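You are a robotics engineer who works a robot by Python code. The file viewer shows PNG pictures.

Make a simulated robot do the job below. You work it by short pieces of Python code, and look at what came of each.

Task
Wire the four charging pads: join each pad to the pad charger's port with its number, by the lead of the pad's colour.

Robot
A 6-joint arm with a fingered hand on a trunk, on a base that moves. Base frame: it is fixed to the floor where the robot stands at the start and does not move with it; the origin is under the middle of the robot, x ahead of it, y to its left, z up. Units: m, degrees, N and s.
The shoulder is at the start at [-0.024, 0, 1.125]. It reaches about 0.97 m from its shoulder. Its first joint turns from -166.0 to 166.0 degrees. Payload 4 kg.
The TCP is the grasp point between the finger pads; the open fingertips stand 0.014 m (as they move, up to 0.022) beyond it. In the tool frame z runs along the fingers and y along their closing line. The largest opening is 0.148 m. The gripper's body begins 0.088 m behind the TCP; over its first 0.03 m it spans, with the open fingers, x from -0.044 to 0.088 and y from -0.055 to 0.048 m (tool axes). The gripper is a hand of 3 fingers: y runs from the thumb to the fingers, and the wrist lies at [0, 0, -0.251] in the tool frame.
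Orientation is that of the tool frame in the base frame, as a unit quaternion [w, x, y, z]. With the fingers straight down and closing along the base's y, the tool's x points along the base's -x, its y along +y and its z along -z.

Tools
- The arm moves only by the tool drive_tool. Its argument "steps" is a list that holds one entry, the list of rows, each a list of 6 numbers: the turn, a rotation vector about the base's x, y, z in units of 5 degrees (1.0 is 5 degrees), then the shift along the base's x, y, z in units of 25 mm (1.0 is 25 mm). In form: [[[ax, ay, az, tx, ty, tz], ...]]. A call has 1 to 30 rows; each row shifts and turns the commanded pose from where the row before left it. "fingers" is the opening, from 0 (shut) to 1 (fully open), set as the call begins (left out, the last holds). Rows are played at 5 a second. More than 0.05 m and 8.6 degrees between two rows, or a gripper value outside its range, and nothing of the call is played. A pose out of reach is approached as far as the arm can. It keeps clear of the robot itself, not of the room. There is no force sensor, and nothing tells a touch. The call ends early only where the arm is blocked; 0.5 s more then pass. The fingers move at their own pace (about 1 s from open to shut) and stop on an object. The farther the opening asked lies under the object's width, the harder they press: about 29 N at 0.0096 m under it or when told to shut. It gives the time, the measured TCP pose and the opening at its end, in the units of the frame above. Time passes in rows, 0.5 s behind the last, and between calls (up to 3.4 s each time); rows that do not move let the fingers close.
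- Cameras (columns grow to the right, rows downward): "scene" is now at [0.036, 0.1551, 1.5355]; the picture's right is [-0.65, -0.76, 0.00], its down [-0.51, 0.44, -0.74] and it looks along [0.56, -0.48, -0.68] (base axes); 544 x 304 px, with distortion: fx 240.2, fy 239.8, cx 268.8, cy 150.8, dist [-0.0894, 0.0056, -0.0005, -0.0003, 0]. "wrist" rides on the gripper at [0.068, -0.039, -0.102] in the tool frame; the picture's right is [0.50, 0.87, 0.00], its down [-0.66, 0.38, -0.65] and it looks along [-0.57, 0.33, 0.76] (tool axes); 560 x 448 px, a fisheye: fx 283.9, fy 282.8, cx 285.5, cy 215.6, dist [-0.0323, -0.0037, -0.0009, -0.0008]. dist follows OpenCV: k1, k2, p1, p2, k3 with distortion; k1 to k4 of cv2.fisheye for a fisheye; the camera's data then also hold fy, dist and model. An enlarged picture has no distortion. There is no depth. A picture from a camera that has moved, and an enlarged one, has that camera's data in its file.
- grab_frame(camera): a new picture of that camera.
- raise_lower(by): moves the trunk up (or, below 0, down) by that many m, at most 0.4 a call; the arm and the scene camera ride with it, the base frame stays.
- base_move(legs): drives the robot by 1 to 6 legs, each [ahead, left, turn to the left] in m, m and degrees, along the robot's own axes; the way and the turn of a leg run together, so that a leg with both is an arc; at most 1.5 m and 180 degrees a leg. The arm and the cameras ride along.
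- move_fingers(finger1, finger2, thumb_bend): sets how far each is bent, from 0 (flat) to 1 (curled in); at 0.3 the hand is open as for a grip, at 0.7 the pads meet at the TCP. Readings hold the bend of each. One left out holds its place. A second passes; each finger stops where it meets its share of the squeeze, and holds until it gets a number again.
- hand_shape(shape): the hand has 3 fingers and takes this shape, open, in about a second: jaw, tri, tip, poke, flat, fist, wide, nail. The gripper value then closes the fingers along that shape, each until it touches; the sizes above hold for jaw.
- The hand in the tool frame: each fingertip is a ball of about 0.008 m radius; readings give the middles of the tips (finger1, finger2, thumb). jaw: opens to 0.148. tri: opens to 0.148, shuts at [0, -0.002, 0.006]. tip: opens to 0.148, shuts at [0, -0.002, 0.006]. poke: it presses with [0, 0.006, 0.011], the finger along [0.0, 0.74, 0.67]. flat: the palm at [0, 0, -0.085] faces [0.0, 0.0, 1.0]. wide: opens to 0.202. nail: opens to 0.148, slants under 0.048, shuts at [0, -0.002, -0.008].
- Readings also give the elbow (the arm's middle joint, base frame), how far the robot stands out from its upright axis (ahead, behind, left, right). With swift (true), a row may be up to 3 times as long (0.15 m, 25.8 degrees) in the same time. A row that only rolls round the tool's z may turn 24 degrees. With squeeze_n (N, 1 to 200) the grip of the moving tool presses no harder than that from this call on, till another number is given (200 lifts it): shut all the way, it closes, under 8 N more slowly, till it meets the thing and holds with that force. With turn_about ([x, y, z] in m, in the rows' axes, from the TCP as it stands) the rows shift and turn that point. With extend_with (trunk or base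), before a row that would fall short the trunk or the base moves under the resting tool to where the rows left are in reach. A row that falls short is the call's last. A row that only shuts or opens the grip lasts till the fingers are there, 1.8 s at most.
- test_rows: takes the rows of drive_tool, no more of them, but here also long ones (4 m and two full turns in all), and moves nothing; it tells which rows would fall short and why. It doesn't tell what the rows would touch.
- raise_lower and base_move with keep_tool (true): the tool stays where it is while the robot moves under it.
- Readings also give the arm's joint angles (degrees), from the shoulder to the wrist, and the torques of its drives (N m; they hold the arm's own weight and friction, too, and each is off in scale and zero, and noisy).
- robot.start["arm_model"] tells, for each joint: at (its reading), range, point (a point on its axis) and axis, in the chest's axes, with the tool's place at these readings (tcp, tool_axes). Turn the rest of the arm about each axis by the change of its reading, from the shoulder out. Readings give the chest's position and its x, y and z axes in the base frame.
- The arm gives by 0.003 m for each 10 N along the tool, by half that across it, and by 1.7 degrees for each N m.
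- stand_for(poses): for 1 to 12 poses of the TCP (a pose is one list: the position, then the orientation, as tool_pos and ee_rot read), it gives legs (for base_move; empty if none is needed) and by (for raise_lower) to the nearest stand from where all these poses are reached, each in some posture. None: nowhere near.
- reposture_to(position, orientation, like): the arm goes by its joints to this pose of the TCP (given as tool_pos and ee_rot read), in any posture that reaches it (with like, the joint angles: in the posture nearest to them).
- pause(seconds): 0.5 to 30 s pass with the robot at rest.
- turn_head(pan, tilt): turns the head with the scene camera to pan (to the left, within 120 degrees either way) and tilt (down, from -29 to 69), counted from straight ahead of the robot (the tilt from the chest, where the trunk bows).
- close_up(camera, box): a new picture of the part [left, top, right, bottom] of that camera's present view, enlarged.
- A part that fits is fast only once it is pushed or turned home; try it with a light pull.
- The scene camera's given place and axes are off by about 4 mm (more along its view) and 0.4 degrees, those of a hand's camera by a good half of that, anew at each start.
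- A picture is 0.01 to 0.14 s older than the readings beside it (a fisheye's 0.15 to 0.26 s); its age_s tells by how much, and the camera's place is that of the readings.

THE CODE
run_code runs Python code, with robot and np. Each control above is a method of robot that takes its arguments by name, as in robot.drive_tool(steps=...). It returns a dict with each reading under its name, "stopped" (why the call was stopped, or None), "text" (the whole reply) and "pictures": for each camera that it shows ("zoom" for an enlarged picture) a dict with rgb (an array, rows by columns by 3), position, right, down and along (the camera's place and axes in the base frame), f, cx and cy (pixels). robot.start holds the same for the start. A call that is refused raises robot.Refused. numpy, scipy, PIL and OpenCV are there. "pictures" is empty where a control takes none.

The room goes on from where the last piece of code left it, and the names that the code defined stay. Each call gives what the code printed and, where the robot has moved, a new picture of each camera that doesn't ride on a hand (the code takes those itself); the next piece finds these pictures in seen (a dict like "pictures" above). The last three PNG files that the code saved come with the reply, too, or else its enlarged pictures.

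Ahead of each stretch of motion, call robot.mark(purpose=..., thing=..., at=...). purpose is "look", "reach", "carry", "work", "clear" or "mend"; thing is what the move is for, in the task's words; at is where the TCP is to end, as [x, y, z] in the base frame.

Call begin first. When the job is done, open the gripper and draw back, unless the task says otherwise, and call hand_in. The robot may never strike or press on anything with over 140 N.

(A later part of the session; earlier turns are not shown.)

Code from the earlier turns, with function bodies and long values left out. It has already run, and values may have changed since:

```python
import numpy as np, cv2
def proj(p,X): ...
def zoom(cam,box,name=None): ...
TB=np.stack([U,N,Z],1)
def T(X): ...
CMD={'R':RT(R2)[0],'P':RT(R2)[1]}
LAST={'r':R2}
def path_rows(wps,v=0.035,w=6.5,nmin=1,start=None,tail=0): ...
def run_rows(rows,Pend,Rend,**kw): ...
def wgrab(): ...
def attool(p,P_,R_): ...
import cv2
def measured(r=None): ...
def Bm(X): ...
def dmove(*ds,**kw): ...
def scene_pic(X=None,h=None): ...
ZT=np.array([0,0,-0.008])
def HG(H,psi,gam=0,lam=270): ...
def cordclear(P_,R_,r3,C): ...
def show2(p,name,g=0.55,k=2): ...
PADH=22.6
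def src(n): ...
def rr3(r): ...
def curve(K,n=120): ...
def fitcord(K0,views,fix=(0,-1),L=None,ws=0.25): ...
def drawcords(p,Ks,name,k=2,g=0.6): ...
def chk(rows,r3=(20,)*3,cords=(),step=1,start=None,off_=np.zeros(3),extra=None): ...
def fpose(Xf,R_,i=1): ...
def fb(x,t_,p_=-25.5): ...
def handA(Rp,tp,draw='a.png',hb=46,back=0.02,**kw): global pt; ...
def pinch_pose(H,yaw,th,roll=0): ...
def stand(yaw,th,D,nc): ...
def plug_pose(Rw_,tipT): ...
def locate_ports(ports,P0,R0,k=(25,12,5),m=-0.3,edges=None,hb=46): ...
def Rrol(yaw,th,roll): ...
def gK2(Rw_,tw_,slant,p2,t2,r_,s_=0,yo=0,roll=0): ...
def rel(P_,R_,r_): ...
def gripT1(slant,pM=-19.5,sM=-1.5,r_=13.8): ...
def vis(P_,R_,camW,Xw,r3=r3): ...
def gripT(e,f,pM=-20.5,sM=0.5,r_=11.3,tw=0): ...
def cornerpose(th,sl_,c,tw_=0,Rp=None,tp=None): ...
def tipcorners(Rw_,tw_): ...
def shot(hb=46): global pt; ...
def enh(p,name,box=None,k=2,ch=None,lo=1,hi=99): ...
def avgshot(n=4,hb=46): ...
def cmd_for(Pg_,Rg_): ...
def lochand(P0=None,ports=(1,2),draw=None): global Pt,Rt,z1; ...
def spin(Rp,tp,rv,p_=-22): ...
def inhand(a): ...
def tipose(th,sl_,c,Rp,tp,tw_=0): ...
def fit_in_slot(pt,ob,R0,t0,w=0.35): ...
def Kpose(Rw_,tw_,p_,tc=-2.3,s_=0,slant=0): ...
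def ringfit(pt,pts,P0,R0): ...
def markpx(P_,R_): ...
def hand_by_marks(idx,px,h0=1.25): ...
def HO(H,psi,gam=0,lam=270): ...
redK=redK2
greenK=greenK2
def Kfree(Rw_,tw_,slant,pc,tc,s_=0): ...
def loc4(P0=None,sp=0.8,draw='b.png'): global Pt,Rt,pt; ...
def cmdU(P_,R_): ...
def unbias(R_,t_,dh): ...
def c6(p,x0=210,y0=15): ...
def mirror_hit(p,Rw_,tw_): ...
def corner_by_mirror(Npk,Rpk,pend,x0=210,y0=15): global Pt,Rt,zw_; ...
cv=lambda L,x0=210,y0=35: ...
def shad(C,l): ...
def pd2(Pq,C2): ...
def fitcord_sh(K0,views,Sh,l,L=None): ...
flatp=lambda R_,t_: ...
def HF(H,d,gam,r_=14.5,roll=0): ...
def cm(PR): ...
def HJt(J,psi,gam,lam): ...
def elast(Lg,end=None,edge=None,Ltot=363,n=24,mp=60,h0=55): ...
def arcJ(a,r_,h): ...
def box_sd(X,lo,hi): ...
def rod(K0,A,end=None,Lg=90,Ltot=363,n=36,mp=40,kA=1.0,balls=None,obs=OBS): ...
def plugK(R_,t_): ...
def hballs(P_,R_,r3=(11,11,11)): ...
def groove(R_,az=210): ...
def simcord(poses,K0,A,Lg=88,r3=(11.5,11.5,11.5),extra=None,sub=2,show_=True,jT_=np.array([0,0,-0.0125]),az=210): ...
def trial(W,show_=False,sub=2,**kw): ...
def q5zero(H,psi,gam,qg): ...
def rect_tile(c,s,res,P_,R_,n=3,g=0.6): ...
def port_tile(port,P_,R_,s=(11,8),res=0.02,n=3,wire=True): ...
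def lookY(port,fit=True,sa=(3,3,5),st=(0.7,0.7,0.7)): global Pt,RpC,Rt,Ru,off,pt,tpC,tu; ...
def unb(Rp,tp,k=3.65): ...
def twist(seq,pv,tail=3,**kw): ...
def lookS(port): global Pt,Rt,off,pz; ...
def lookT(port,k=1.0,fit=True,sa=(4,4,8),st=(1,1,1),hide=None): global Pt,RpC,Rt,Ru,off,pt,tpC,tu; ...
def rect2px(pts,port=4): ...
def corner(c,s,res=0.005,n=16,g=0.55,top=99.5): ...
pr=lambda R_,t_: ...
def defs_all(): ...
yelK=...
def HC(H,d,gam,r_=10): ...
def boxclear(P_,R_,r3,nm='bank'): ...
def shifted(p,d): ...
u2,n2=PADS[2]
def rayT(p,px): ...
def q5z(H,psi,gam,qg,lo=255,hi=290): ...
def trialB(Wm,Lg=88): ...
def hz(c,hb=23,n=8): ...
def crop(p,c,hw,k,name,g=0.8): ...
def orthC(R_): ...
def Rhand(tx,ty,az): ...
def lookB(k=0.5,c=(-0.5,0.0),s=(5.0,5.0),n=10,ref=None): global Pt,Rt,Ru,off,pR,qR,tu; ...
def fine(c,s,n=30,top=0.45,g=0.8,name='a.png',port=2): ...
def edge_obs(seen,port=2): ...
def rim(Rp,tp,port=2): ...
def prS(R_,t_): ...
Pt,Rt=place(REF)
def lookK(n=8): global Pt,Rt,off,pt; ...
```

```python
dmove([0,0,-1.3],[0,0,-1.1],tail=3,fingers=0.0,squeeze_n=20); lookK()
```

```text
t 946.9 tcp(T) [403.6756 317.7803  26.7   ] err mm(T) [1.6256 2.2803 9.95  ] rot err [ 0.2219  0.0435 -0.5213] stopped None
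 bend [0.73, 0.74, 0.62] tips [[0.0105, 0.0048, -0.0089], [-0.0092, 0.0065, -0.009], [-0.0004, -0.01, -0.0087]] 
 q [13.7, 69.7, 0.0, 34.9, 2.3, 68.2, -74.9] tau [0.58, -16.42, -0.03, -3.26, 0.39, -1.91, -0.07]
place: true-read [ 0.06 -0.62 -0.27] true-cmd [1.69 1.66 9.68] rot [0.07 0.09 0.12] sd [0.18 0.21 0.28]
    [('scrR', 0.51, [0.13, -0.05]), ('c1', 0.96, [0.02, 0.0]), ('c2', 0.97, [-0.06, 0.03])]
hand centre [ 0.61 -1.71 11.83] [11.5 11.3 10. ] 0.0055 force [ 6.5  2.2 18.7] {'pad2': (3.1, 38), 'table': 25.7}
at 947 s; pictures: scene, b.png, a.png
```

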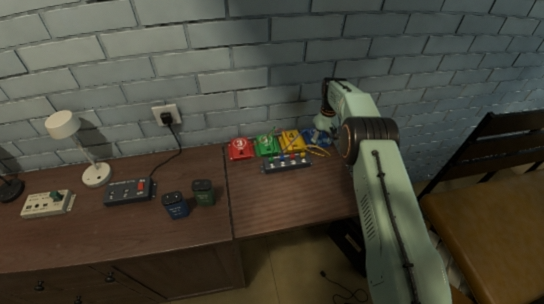

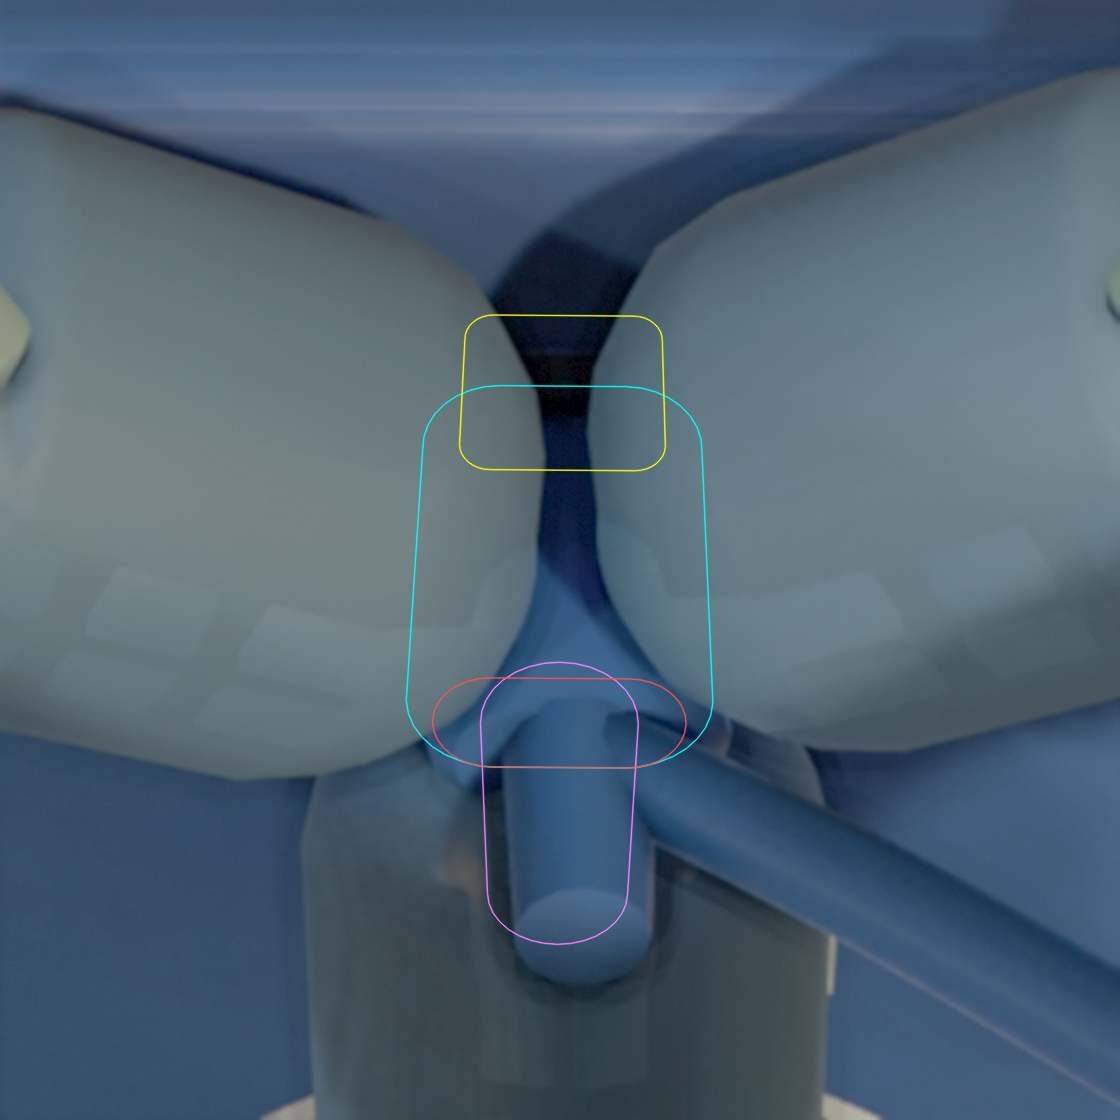

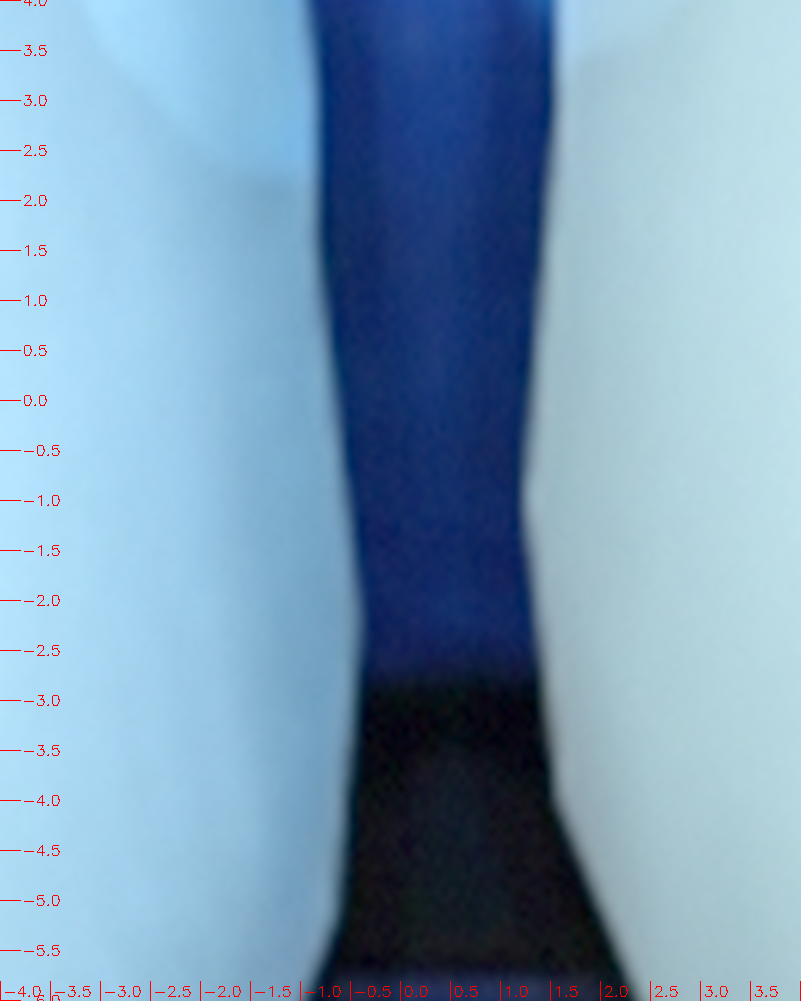

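```python
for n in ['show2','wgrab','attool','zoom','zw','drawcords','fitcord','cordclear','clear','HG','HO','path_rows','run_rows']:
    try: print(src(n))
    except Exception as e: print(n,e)
p=attool(wgrab(),Pt,Rt) if False else wgrab()
from PIL import Image
Image.fromarray(p['rgb']).resize((1120,896),Image.LANCZOS).save('b.png')
s=scene_pic(Bm([330,270,70])[0],30)
Image.fromarray(s['rgb']).save('a.png')
```

```text
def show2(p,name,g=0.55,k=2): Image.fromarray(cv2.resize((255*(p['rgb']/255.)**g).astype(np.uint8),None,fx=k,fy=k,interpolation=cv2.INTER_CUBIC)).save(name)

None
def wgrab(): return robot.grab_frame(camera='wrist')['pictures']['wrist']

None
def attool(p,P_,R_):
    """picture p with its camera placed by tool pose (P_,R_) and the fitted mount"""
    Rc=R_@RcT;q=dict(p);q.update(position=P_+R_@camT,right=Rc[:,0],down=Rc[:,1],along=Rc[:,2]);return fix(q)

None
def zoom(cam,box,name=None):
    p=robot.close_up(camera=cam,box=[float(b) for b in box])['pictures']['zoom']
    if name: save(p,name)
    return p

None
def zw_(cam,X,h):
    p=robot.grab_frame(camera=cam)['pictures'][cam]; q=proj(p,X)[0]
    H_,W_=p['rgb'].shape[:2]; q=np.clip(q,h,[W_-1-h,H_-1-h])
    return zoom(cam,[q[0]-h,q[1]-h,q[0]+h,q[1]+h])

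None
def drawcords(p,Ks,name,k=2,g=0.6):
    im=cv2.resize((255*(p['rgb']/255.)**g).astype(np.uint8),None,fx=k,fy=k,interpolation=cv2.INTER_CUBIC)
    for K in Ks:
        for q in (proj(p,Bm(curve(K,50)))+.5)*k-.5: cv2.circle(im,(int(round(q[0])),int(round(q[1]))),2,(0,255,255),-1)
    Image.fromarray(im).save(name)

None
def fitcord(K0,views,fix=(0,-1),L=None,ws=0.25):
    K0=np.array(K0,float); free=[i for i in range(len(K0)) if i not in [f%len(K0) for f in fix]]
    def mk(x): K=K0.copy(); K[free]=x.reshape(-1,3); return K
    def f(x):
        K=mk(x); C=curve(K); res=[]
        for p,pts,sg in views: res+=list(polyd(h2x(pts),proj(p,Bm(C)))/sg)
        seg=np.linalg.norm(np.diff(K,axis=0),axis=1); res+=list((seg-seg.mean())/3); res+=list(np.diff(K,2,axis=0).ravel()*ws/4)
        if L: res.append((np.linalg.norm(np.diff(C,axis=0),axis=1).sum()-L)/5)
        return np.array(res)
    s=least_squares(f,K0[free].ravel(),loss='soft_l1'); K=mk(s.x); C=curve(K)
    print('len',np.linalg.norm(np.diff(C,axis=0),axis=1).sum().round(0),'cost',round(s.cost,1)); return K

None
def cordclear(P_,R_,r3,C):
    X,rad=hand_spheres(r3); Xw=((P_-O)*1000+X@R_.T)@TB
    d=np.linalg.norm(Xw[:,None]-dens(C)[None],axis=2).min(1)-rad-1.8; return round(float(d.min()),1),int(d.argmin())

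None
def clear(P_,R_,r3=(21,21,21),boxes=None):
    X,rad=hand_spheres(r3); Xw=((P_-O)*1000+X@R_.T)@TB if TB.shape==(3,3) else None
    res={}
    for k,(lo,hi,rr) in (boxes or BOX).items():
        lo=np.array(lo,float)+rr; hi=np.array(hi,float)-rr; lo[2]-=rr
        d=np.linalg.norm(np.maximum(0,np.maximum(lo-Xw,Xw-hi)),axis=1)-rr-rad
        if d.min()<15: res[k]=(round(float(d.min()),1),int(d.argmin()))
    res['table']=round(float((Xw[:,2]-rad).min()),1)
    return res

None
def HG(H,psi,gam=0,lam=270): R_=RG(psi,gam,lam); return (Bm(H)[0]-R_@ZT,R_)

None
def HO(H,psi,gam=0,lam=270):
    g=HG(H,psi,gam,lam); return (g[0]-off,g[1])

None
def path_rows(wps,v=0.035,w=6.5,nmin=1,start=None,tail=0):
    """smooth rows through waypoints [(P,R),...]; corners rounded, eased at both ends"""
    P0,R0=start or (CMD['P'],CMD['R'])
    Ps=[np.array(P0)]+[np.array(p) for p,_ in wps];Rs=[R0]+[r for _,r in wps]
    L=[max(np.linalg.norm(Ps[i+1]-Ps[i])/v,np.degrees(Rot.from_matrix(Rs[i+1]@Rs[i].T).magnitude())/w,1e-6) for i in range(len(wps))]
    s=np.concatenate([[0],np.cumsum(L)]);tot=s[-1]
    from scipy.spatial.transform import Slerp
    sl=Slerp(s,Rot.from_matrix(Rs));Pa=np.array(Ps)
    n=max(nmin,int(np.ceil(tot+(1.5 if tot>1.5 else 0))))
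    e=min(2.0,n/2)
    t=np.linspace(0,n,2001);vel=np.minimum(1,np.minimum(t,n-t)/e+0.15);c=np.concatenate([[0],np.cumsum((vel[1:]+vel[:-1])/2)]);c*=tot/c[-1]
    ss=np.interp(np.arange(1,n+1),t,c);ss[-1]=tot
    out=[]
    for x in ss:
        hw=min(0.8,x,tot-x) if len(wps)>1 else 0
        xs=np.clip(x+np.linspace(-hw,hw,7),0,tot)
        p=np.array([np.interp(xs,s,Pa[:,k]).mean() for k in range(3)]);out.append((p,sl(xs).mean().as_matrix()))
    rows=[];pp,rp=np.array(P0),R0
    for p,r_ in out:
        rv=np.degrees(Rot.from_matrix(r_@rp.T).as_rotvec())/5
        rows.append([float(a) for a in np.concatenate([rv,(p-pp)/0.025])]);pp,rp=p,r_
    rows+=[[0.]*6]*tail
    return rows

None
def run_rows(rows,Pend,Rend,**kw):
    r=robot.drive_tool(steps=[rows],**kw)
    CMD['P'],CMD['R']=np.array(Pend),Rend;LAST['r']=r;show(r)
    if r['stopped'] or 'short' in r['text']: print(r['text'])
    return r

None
at 947 s; pictures: b.png, a.png
```

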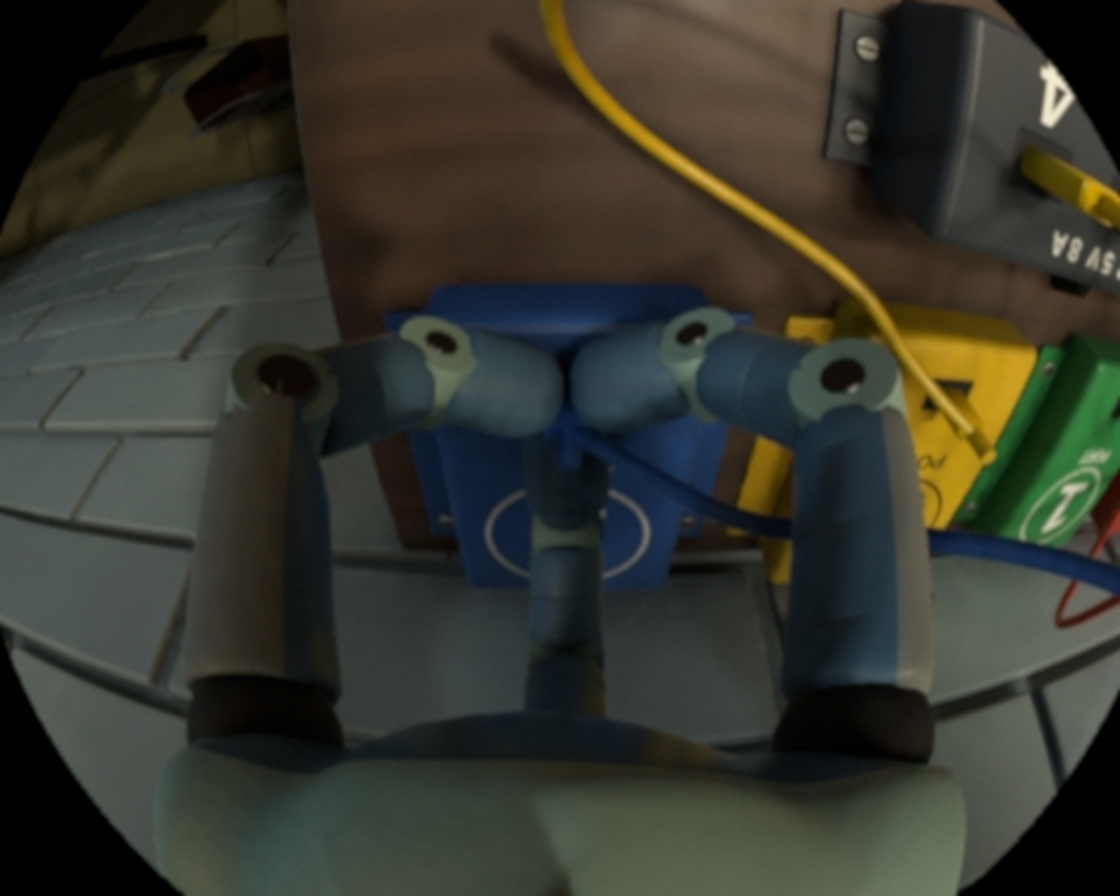

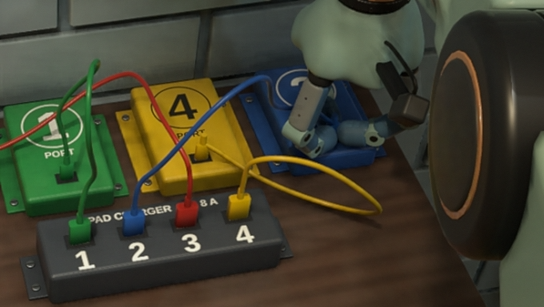

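```python
sB=scene_pic(Bm([330,280,70])[0],24); show2(sB,'a.png',0.55,2)
wB=attool(wgrab(),Pt,Rt); show2(wB,'b.png',0.55,2)
print(greenK.round(0),redK.round(0),yelK.round(0),sep='\n')
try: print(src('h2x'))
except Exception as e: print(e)
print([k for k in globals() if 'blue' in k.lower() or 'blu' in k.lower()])
```

```text
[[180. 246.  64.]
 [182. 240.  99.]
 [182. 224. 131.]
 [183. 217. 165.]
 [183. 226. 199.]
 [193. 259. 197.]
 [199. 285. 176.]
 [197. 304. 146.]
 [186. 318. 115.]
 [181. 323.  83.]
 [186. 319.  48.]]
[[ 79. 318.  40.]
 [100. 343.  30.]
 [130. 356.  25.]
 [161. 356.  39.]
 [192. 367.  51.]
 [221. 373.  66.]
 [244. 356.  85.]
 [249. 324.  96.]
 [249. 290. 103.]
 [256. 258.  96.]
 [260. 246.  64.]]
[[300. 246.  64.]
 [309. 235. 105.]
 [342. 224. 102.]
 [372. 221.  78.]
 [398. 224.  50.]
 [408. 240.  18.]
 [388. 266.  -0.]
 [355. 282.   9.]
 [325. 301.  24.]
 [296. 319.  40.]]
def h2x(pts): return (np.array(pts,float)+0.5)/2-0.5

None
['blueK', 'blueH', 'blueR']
at 947 s; pictures: a.png, b.png
```

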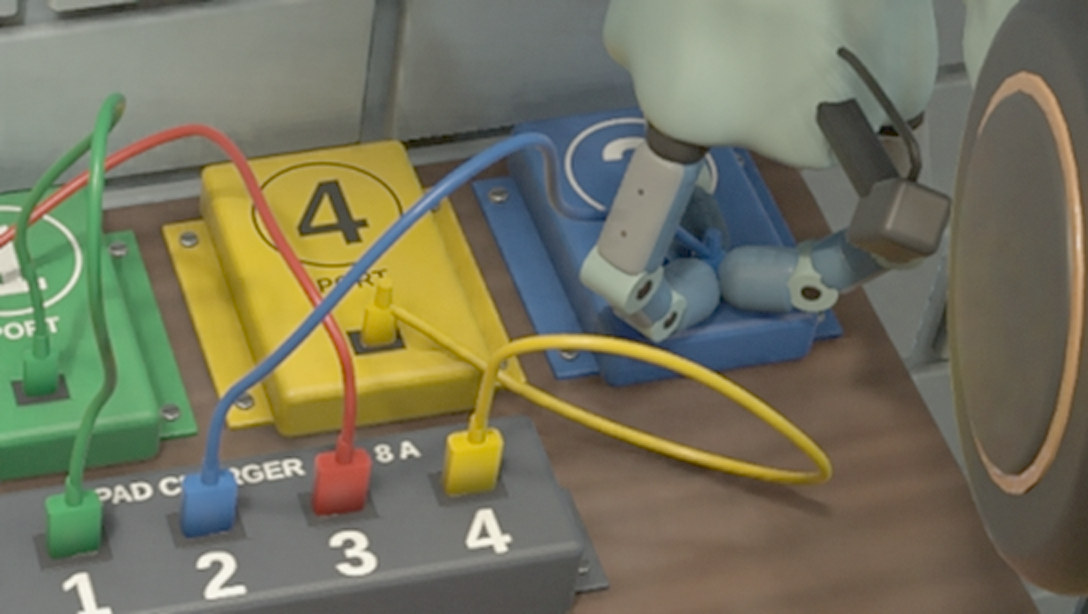

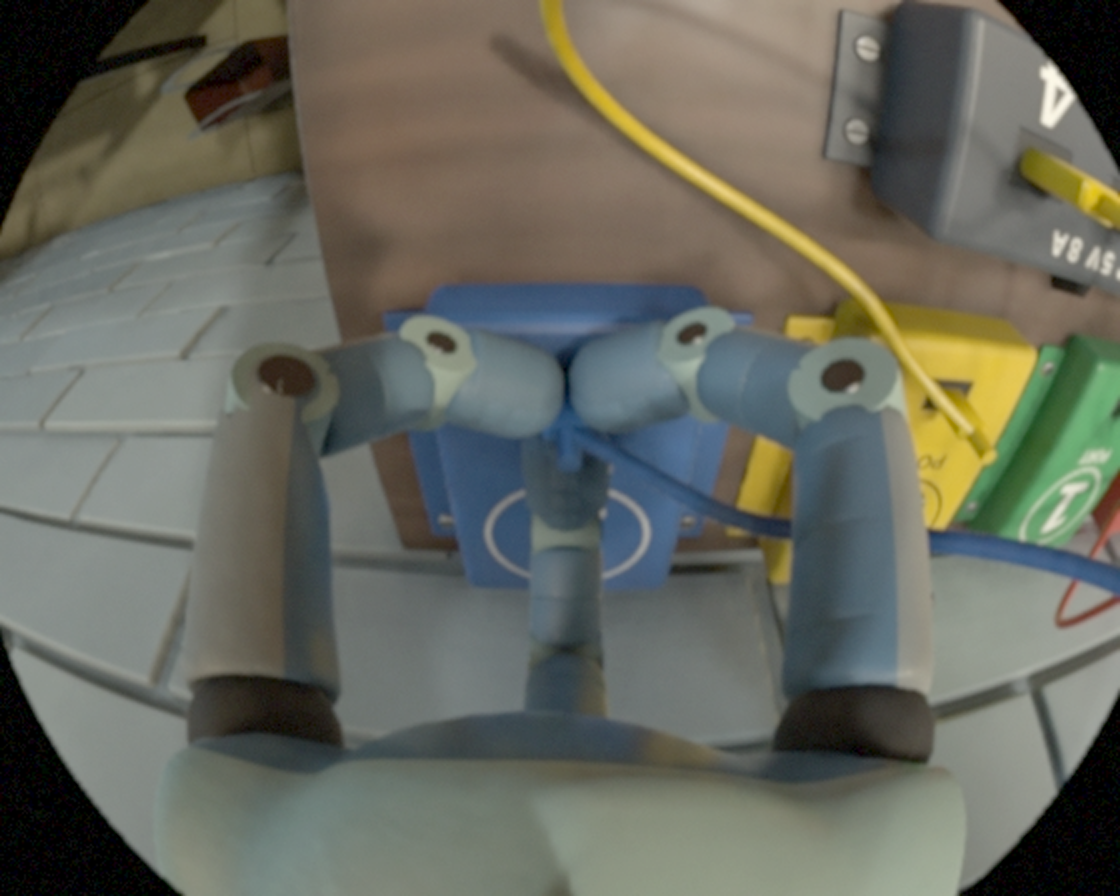

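```python
sp=[(213,455),(217,420),(230,395),(270,365),(320,315),(370,260),(420,210),(470,170),(505,147),(535,139),(550,155),(552,185),(560,207),(580,214),(600,215),(682,235),(700,248)]
wp=[(590,445),(640,470),(700,503),(750,522),(790,529),(935,543),(1000,548),(1060,560),(1115,577)]
K0=[[219.5,246.3,64],[228,244,97],[255,252,120],[285,262,132],[312,280,125],[328,305,100],[338,322,70],[368,328,52],[403.2,318.85,42]]
K0=np.array(K0,float)
blueF=fitcord(K0,[(sB,sp,1.0),(wB,wp,1.0)])
print(blueF.round(0))
drawcords(sB,[blueF],'a.png'); drawcords(wB,[blueF],'b.png')
print(cordclear(Pt,Rt,(11,11,10),curve(blueF)),cordclear(Pt,Rt,(20,20,20),curve(blueF)))
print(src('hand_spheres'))
```

```text
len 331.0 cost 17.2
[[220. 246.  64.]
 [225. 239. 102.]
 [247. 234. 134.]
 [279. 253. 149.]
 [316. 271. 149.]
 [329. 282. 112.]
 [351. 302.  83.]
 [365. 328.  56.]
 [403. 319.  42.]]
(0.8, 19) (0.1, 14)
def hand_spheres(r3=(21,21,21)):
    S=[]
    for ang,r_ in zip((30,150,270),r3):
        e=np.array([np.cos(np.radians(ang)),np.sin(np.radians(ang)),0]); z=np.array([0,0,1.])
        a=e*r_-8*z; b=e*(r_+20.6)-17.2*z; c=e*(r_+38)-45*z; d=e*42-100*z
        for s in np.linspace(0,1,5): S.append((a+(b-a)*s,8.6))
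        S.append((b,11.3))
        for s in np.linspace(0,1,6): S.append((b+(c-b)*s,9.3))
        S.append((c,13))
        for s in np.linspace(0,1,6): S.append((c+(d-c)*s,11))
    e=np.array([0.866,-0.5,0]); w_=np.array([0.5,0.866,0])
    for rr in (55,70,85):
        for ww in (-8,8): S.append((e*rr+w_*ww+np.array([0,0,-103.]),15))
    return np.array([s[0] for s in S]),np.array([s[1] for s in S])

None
at 947 s; pictures: a.png, b.png
```

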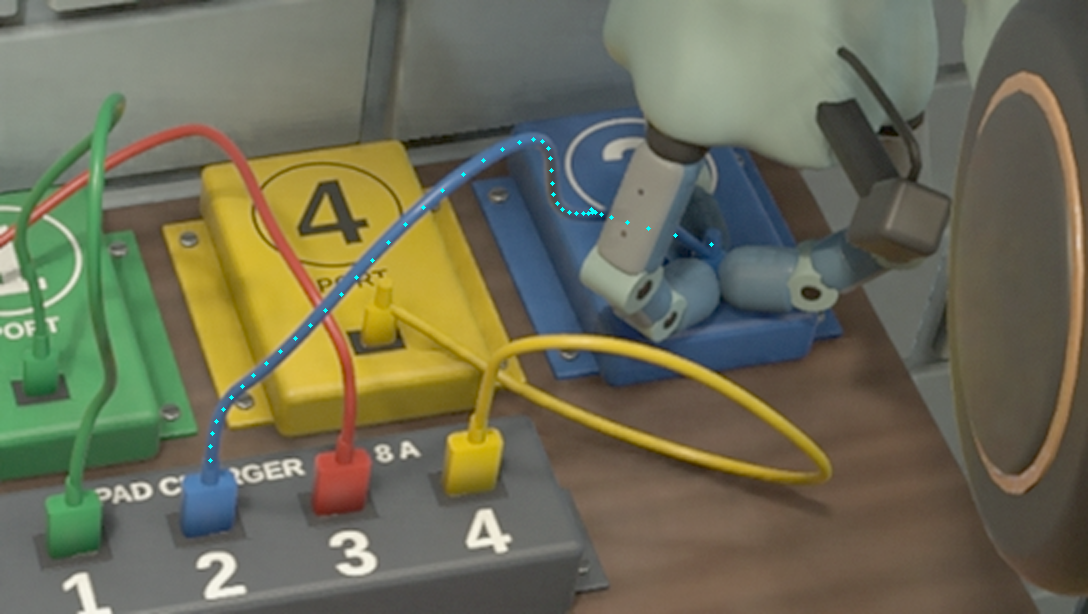

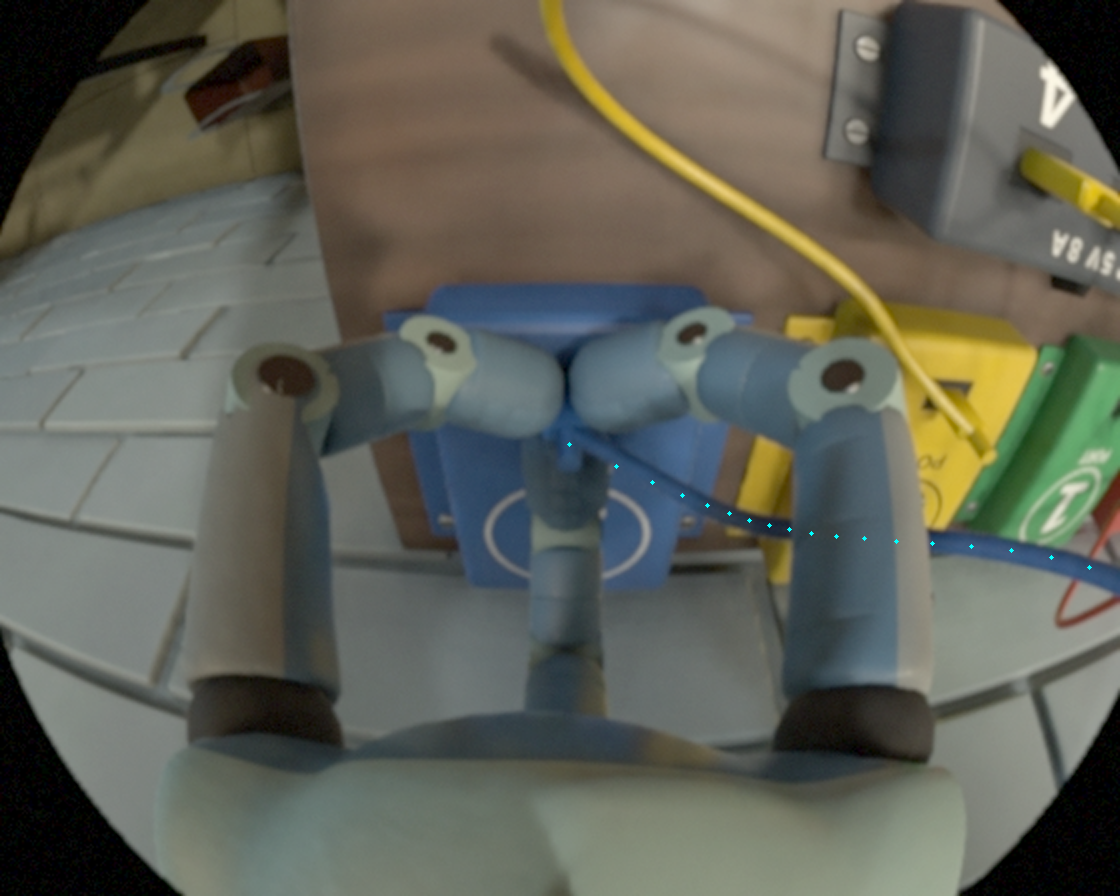

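```python
H0=T(Pt+Rt@ZT)*1000; print(H0)
off_free=TB@np.array([1.3,1.6,0.6])/1000
st=(CMD['P']+TB@np.array([0.3,0,8.6])/1000,CMD['R'])
def HOf(H,psi,gam=0,lam=270):
    g=HG(H,psi,gam,lam); return (g[0]-off_free,g[1])
print((T(st[0]+off_free+st[1]@ZT)*1000).round(1))
W=[HOf(H0+[0,0,8],211),HOf(H0+[0,-1,24],220),HOf(H0+[4,-4,48],232)]
rows=path_rows(W,v=0.008,w=4,start=st,tail=2)
chk(rows,(20,20,20),[blueF,yelK],start=st,off_=off_free)
```

```text
[403.8092 317.1427  34.429 ]
[403.7 317.1  33.9]
[404. 317.  37.] {'pad2': (5.8, 38), 'table': 28.4} [(-0.3, 14), (28.4, 5)] [ 14.  69.   0.  36.   2.  68. -75.] 
[404. 317.  44.] {'pad2': (12.4, 38), 'table': 35.0} [(0.4, 12), (33.7, 5)] [ 14.  68.   0.  37.   2.  67. -77.] 
[404. 317.  51.] {'table': 42.0} [(1.9, 12), (40.0, 5)] [ 14.  67.   0.  38.   2.  68. -80.] 
[404. 316.  58.] {'table': 49.1} [(6.3, 12), (42.5, 12)] [ 14.  66.   0.  38.   2.  68. -84.] 
[405. 315.  65.] {'table': 56.5} [(12.7, 12), (39.8, 12)] [ 14.  65.   0.  39.   2.  68. -88.] 
[406. 314.  73.] {'table': 64.1} [(19.1, 5), (38.6, 12)] [ 14.  64.   0.  40.   2.  69. -92.] 
[407. 314.  79.] {'table': 70.8} [(23.2, 5), (39.1, 12)] [ 14.  64.   0.  40.   2.  69. -95.] 
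[408. 313.  82.] {'table': 73.8} [(25.3, 5), (39.8, 12)] [ 14.  64.   0.  40.   2.  69. -97.] 
rows 10 bad 0
at 947 s; pictures: none, as the robot has not moved
```

```python
robot.mark(purpose='clear',thing="small plug of the blue lead, now home in pad 2's port",at=[float(x) for x in W[-1][0]])
dmove([0.1,0,3.2],[0.1,0,3.4],[0.1,0,2.0],fingers=0.0,squeeze_n=20)
rows=[[0.]*6]+path_rows(W,v=0.008,w=4,tail=2)
r=run_rows(rows,*W[-1],fingers=0.17,squeeze_n=200)
sB=scene_pic(Bm([330,280,70])[0],24); show2(sB,'a.png',0.55,2)
wB=wgrab(); show2(wB,'b.png',0.55,2)
```

```text
t 947.8 tcp(T) [403.6756 317.7803  27.3   ] err mm(T) [1.3256 2.2803 1.95  ] rot err [-0.1198  0.0802 -0.5201] stopped None
 bend [0.73, 0.74, 0.63] tips [[0.0103, 0.0052, -0.0078], [-0.0092, 0.0065, -0.009], [-0.0003, -0.0098, -0.0078]] 
 q [13.7, 69.6, 0.0, 34.9, 2.3, 68.6, -74.9] tau [1.84, -27.83, 0.22, -7.56, -0.1, -1.02, -0.12]
t 950.8 tcp(T) [408.1391 314.1257  74.5   ] err mm(T) [1.6299 2.583  0.671 ] rot err [ 0.009  -0.1143 -0.5425] stopped None
 bend [0.68, 0.69, 0.57] tips [[0.0186, 0.0108, -0.0077], [-0.0179, 0.0101, -0.0083], [-0.0002, -0.0205, -0.007]] 
 q [14.1, 63.8, 0.0, 39.1, 1.8, 69.8, -96.3] tau [2.12, -26.6, 0.06, -7.19, -0.08, -0.11, -0.04]
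at 951 s; pictures: scene, a.png, b.png
```

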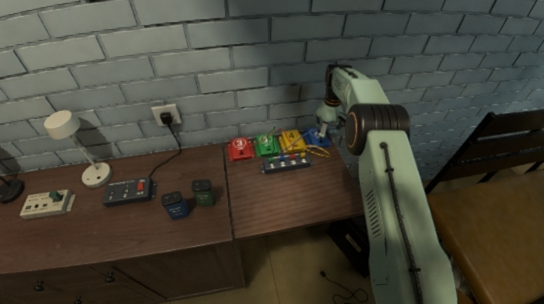

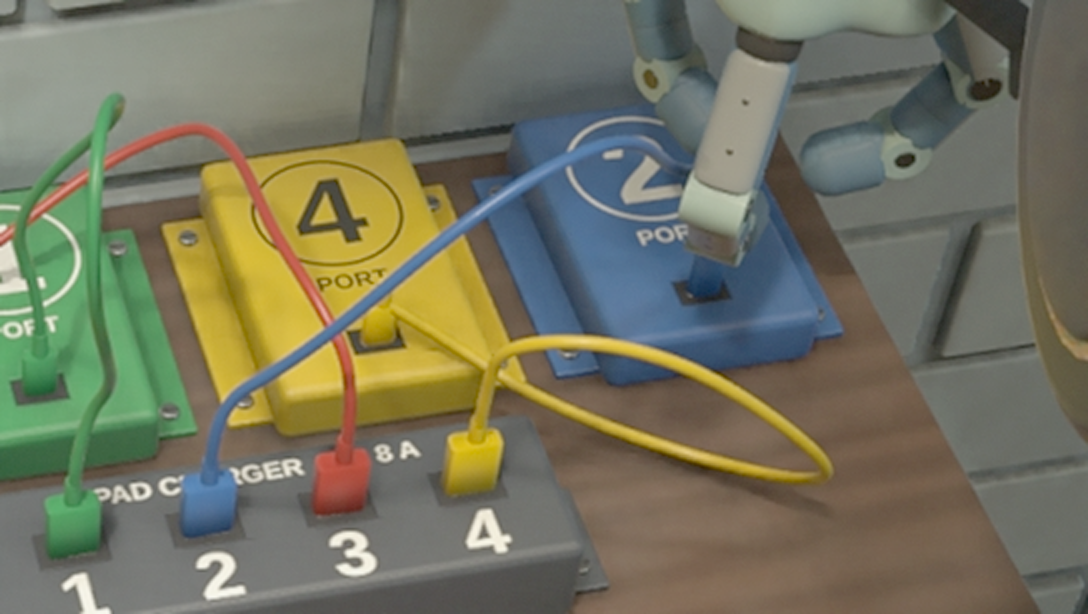

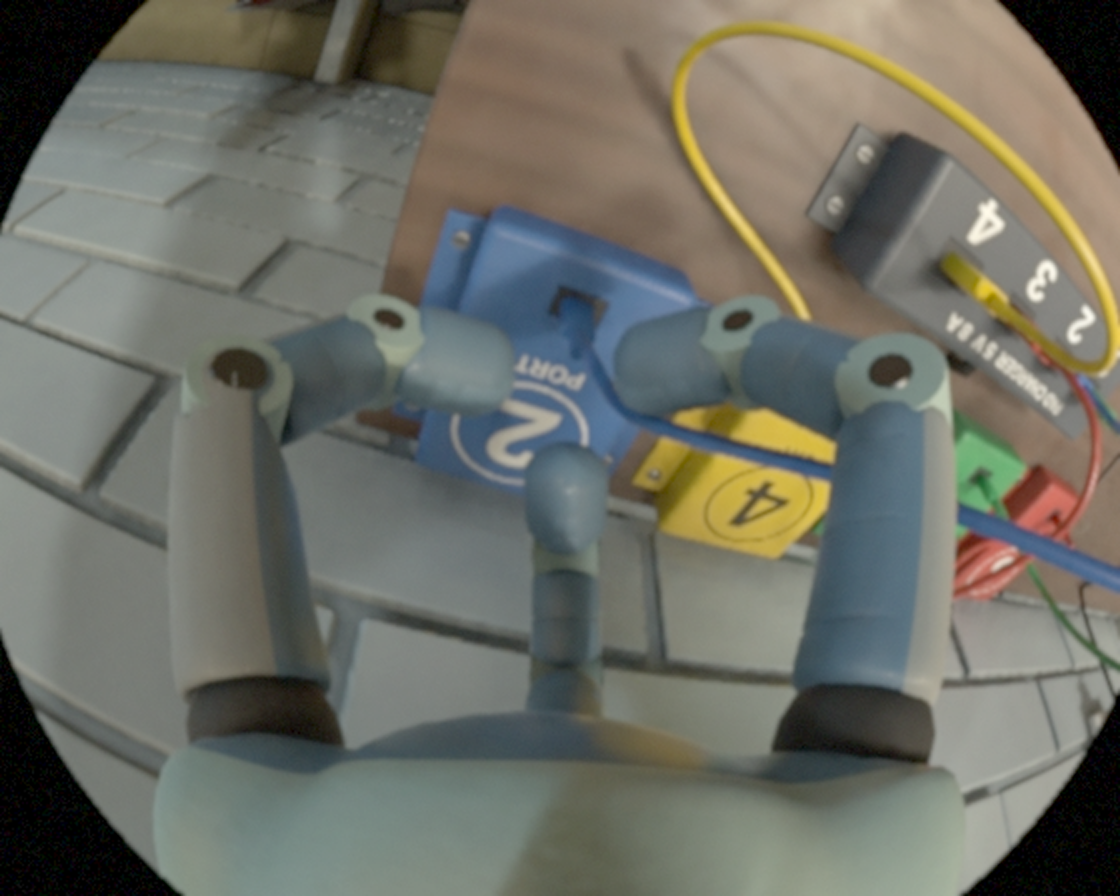

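```python
Pt,Rt=measured(); print(T(Pt+Rt@ZT)*1000)
Pt=Pt+TB@np.array([-0.3,-0.6,-0.3])/1000
wB=attool(wgrab(),Pt,Rt)
sp=[(213,455),(217,422),(232,400),(270,372),(320,338),(370,298),(420,259),(470,220),(520,186),(570,160),(610,146),(640,143),(665,160),(688,169)]
wp=[(590,365),(608,395),(630,417),(660,427),(700,440),(760,458),(825,472),(965,518),(1020,540),(1070,561),(1115,577)]
K0=blueF.copy(); K0[4]=[310,265,135];K0[5]=[340,280,125];K0[6]=[368,300,100];K0[7]=[388,318,72]
blueF2=fitcord(K0,[(sB,sp,1.0),(wB,wp,1.0)],L=330)
print(blueF2.round(0),cordclear(Pt,Rt,rr3(LAST['r']),curve(blueF2)))
drawcords(sB,[blueF2],'a.png'); drawcords(wB,[blueF2],'b.png')
q=proj(wB,Bm([u2,n2,PADH+8]))[0]; print(q)
acc=[zoom('wrist',[q[0]-40,q[1]-40,q[0]+40,q[1]+40]) for i in range(4)]
im=np.mean([a['rgb'] for a in acc],0); Image.fromarray(cv2.resize((255*(im/255.)**0.5).astype(np.uint8),None,fx=2,fy=2,interpolation=cv2.INTER_CUBIC)).save('c.png')
```

```text
[408.1232 314.1245  82.5   ]
len 331.0 cost 9.5
[[220. 246.  64.]
 [228. 239. 103.]
 [255. 233. 132.]
 [289. 240. 156.]
 [327. 248. 165.]
 [351. 267. 138.]
 [373. 288. 110.]
 [389. 311.  80.]
 [403. 319.  42.]] (-1.0, 12)
[288.004 160.611]
at 951 s; pictures: a.png, b.png, c.png
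```

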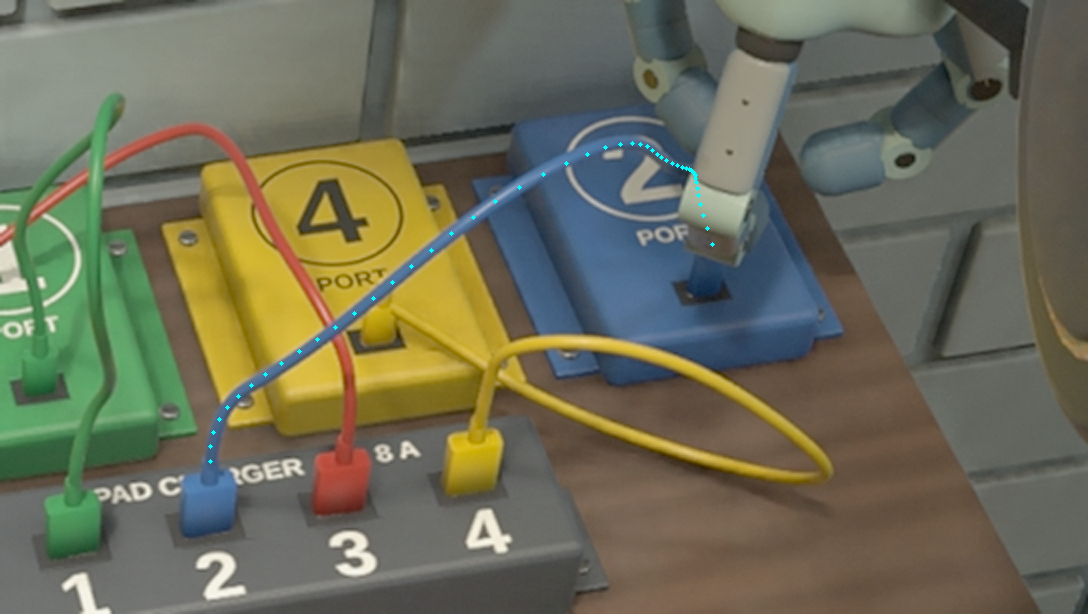

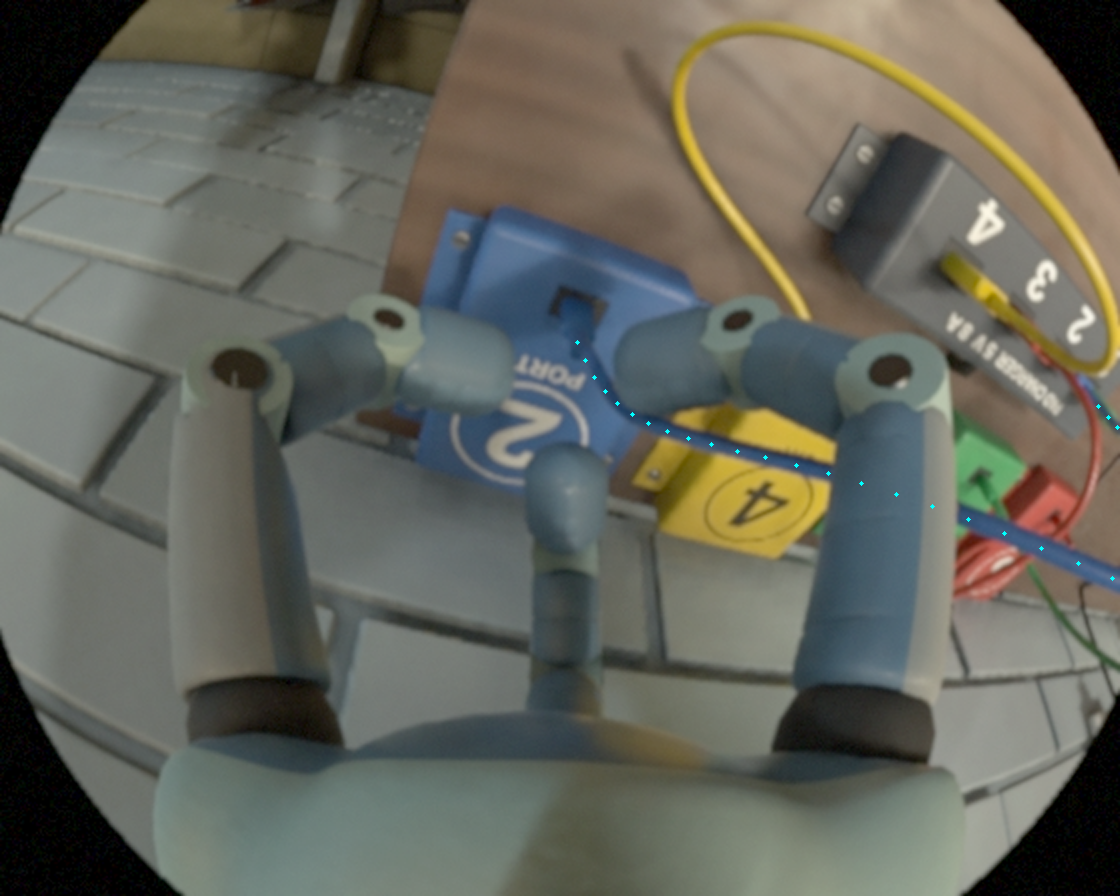

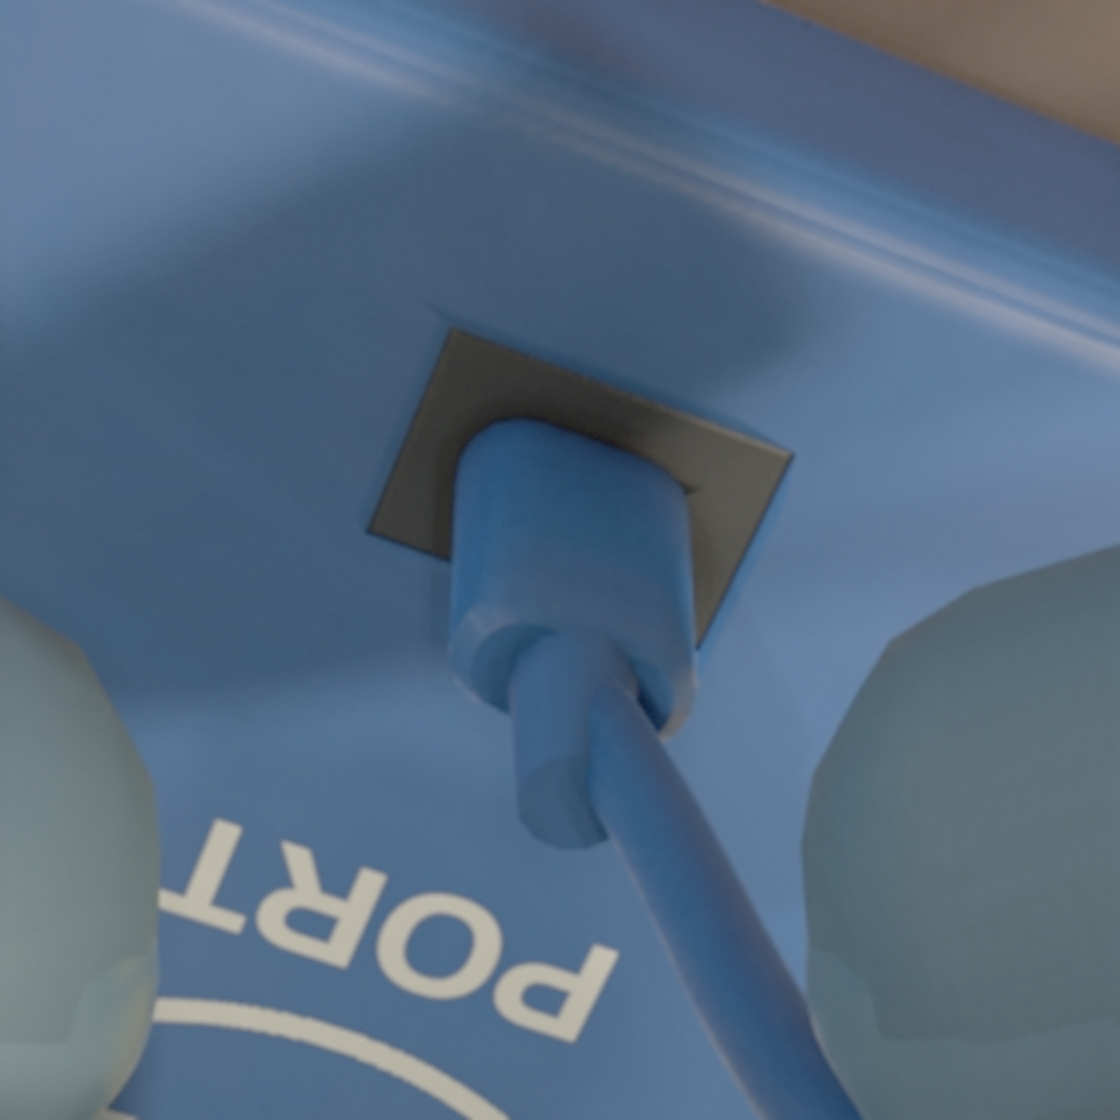

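```python
H1=T(Pt+Rt@ZT)*1000
W=[HOf(H1+[12,-7,12],234),HOf(H1+[27,-13,34],236)]
rows=path_rows(W,v=0.011,w=4,tail=2)
chk(rows,(21,21,21),[blueF2,yelK],off_=off_free)
robot.mark(purpose='clear',thing="blue lead",at=[float(x) for x in W[-1][0]])
r=run_rows(rows,*W[-1],fingers=0.2)
sB=scene_pic(Bm([350,270,80])[0],27); show2(sB,'a.png',0.55,2)
wB=wgrab(); show2(wB,'b.png',0.55,2)
```

```text
[410. 312.  85.] {'table': 76.4} [(2.6, 12), (40.0, 12)] [ 14.  62.   0.  42.   2.  68. -98.] 
[416. 309.  91.] {'table': 82.2} [(10.2, 12), (43.3, 12)] [ 15.  62.   0.  43.   2.  68. -99.] 
[422. 306.  98.] {'table': 89.4} [(16.8, 5), (49.0, 12)] [  15.   61.    0.   43.    2.   69. -101.] 
[428. 303. 106.] {'table': 97.3} [(23.9, 5), (55.5, 5)] [  16.   60.    0.   44.    2.   69. -102.] 
[433. 301. 113.] {'table': 104.4} [(30.8, 5), (60.5, 5)] [  16.   59.    0.   44.    2.   70. -103.] 
[435. 301. 116.] {'table': 107.6} [(34.1, 5), (63.0, 5)] [  17.   59.    0.   44.    2.   70. -103.] 
rows 8 bad 0
t 952.5 tcp(T) [435.1398 299.6891 107.1   ] err mm(T) [ 1.6166  0.7646 -0.5   ] rot err [ 0.013  -0.1138 -0.4293] stopped None
 bend [0.67, 0.67, 0.55] tips [[0.0206, 0.013, -0.008], [-0.0185, 0.0113, -0.0085], [0.0002, -0.0231, -0.0074]] 
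 q [16.7, 59.5, 0.0, 42.5, 2.3, 70.5, -103.1] tau [2.54, -26.01, -0.02, -6.8, -0.21, -0.16, -0.11]
at 953 s; pictures: scene, a.png, b.png
```

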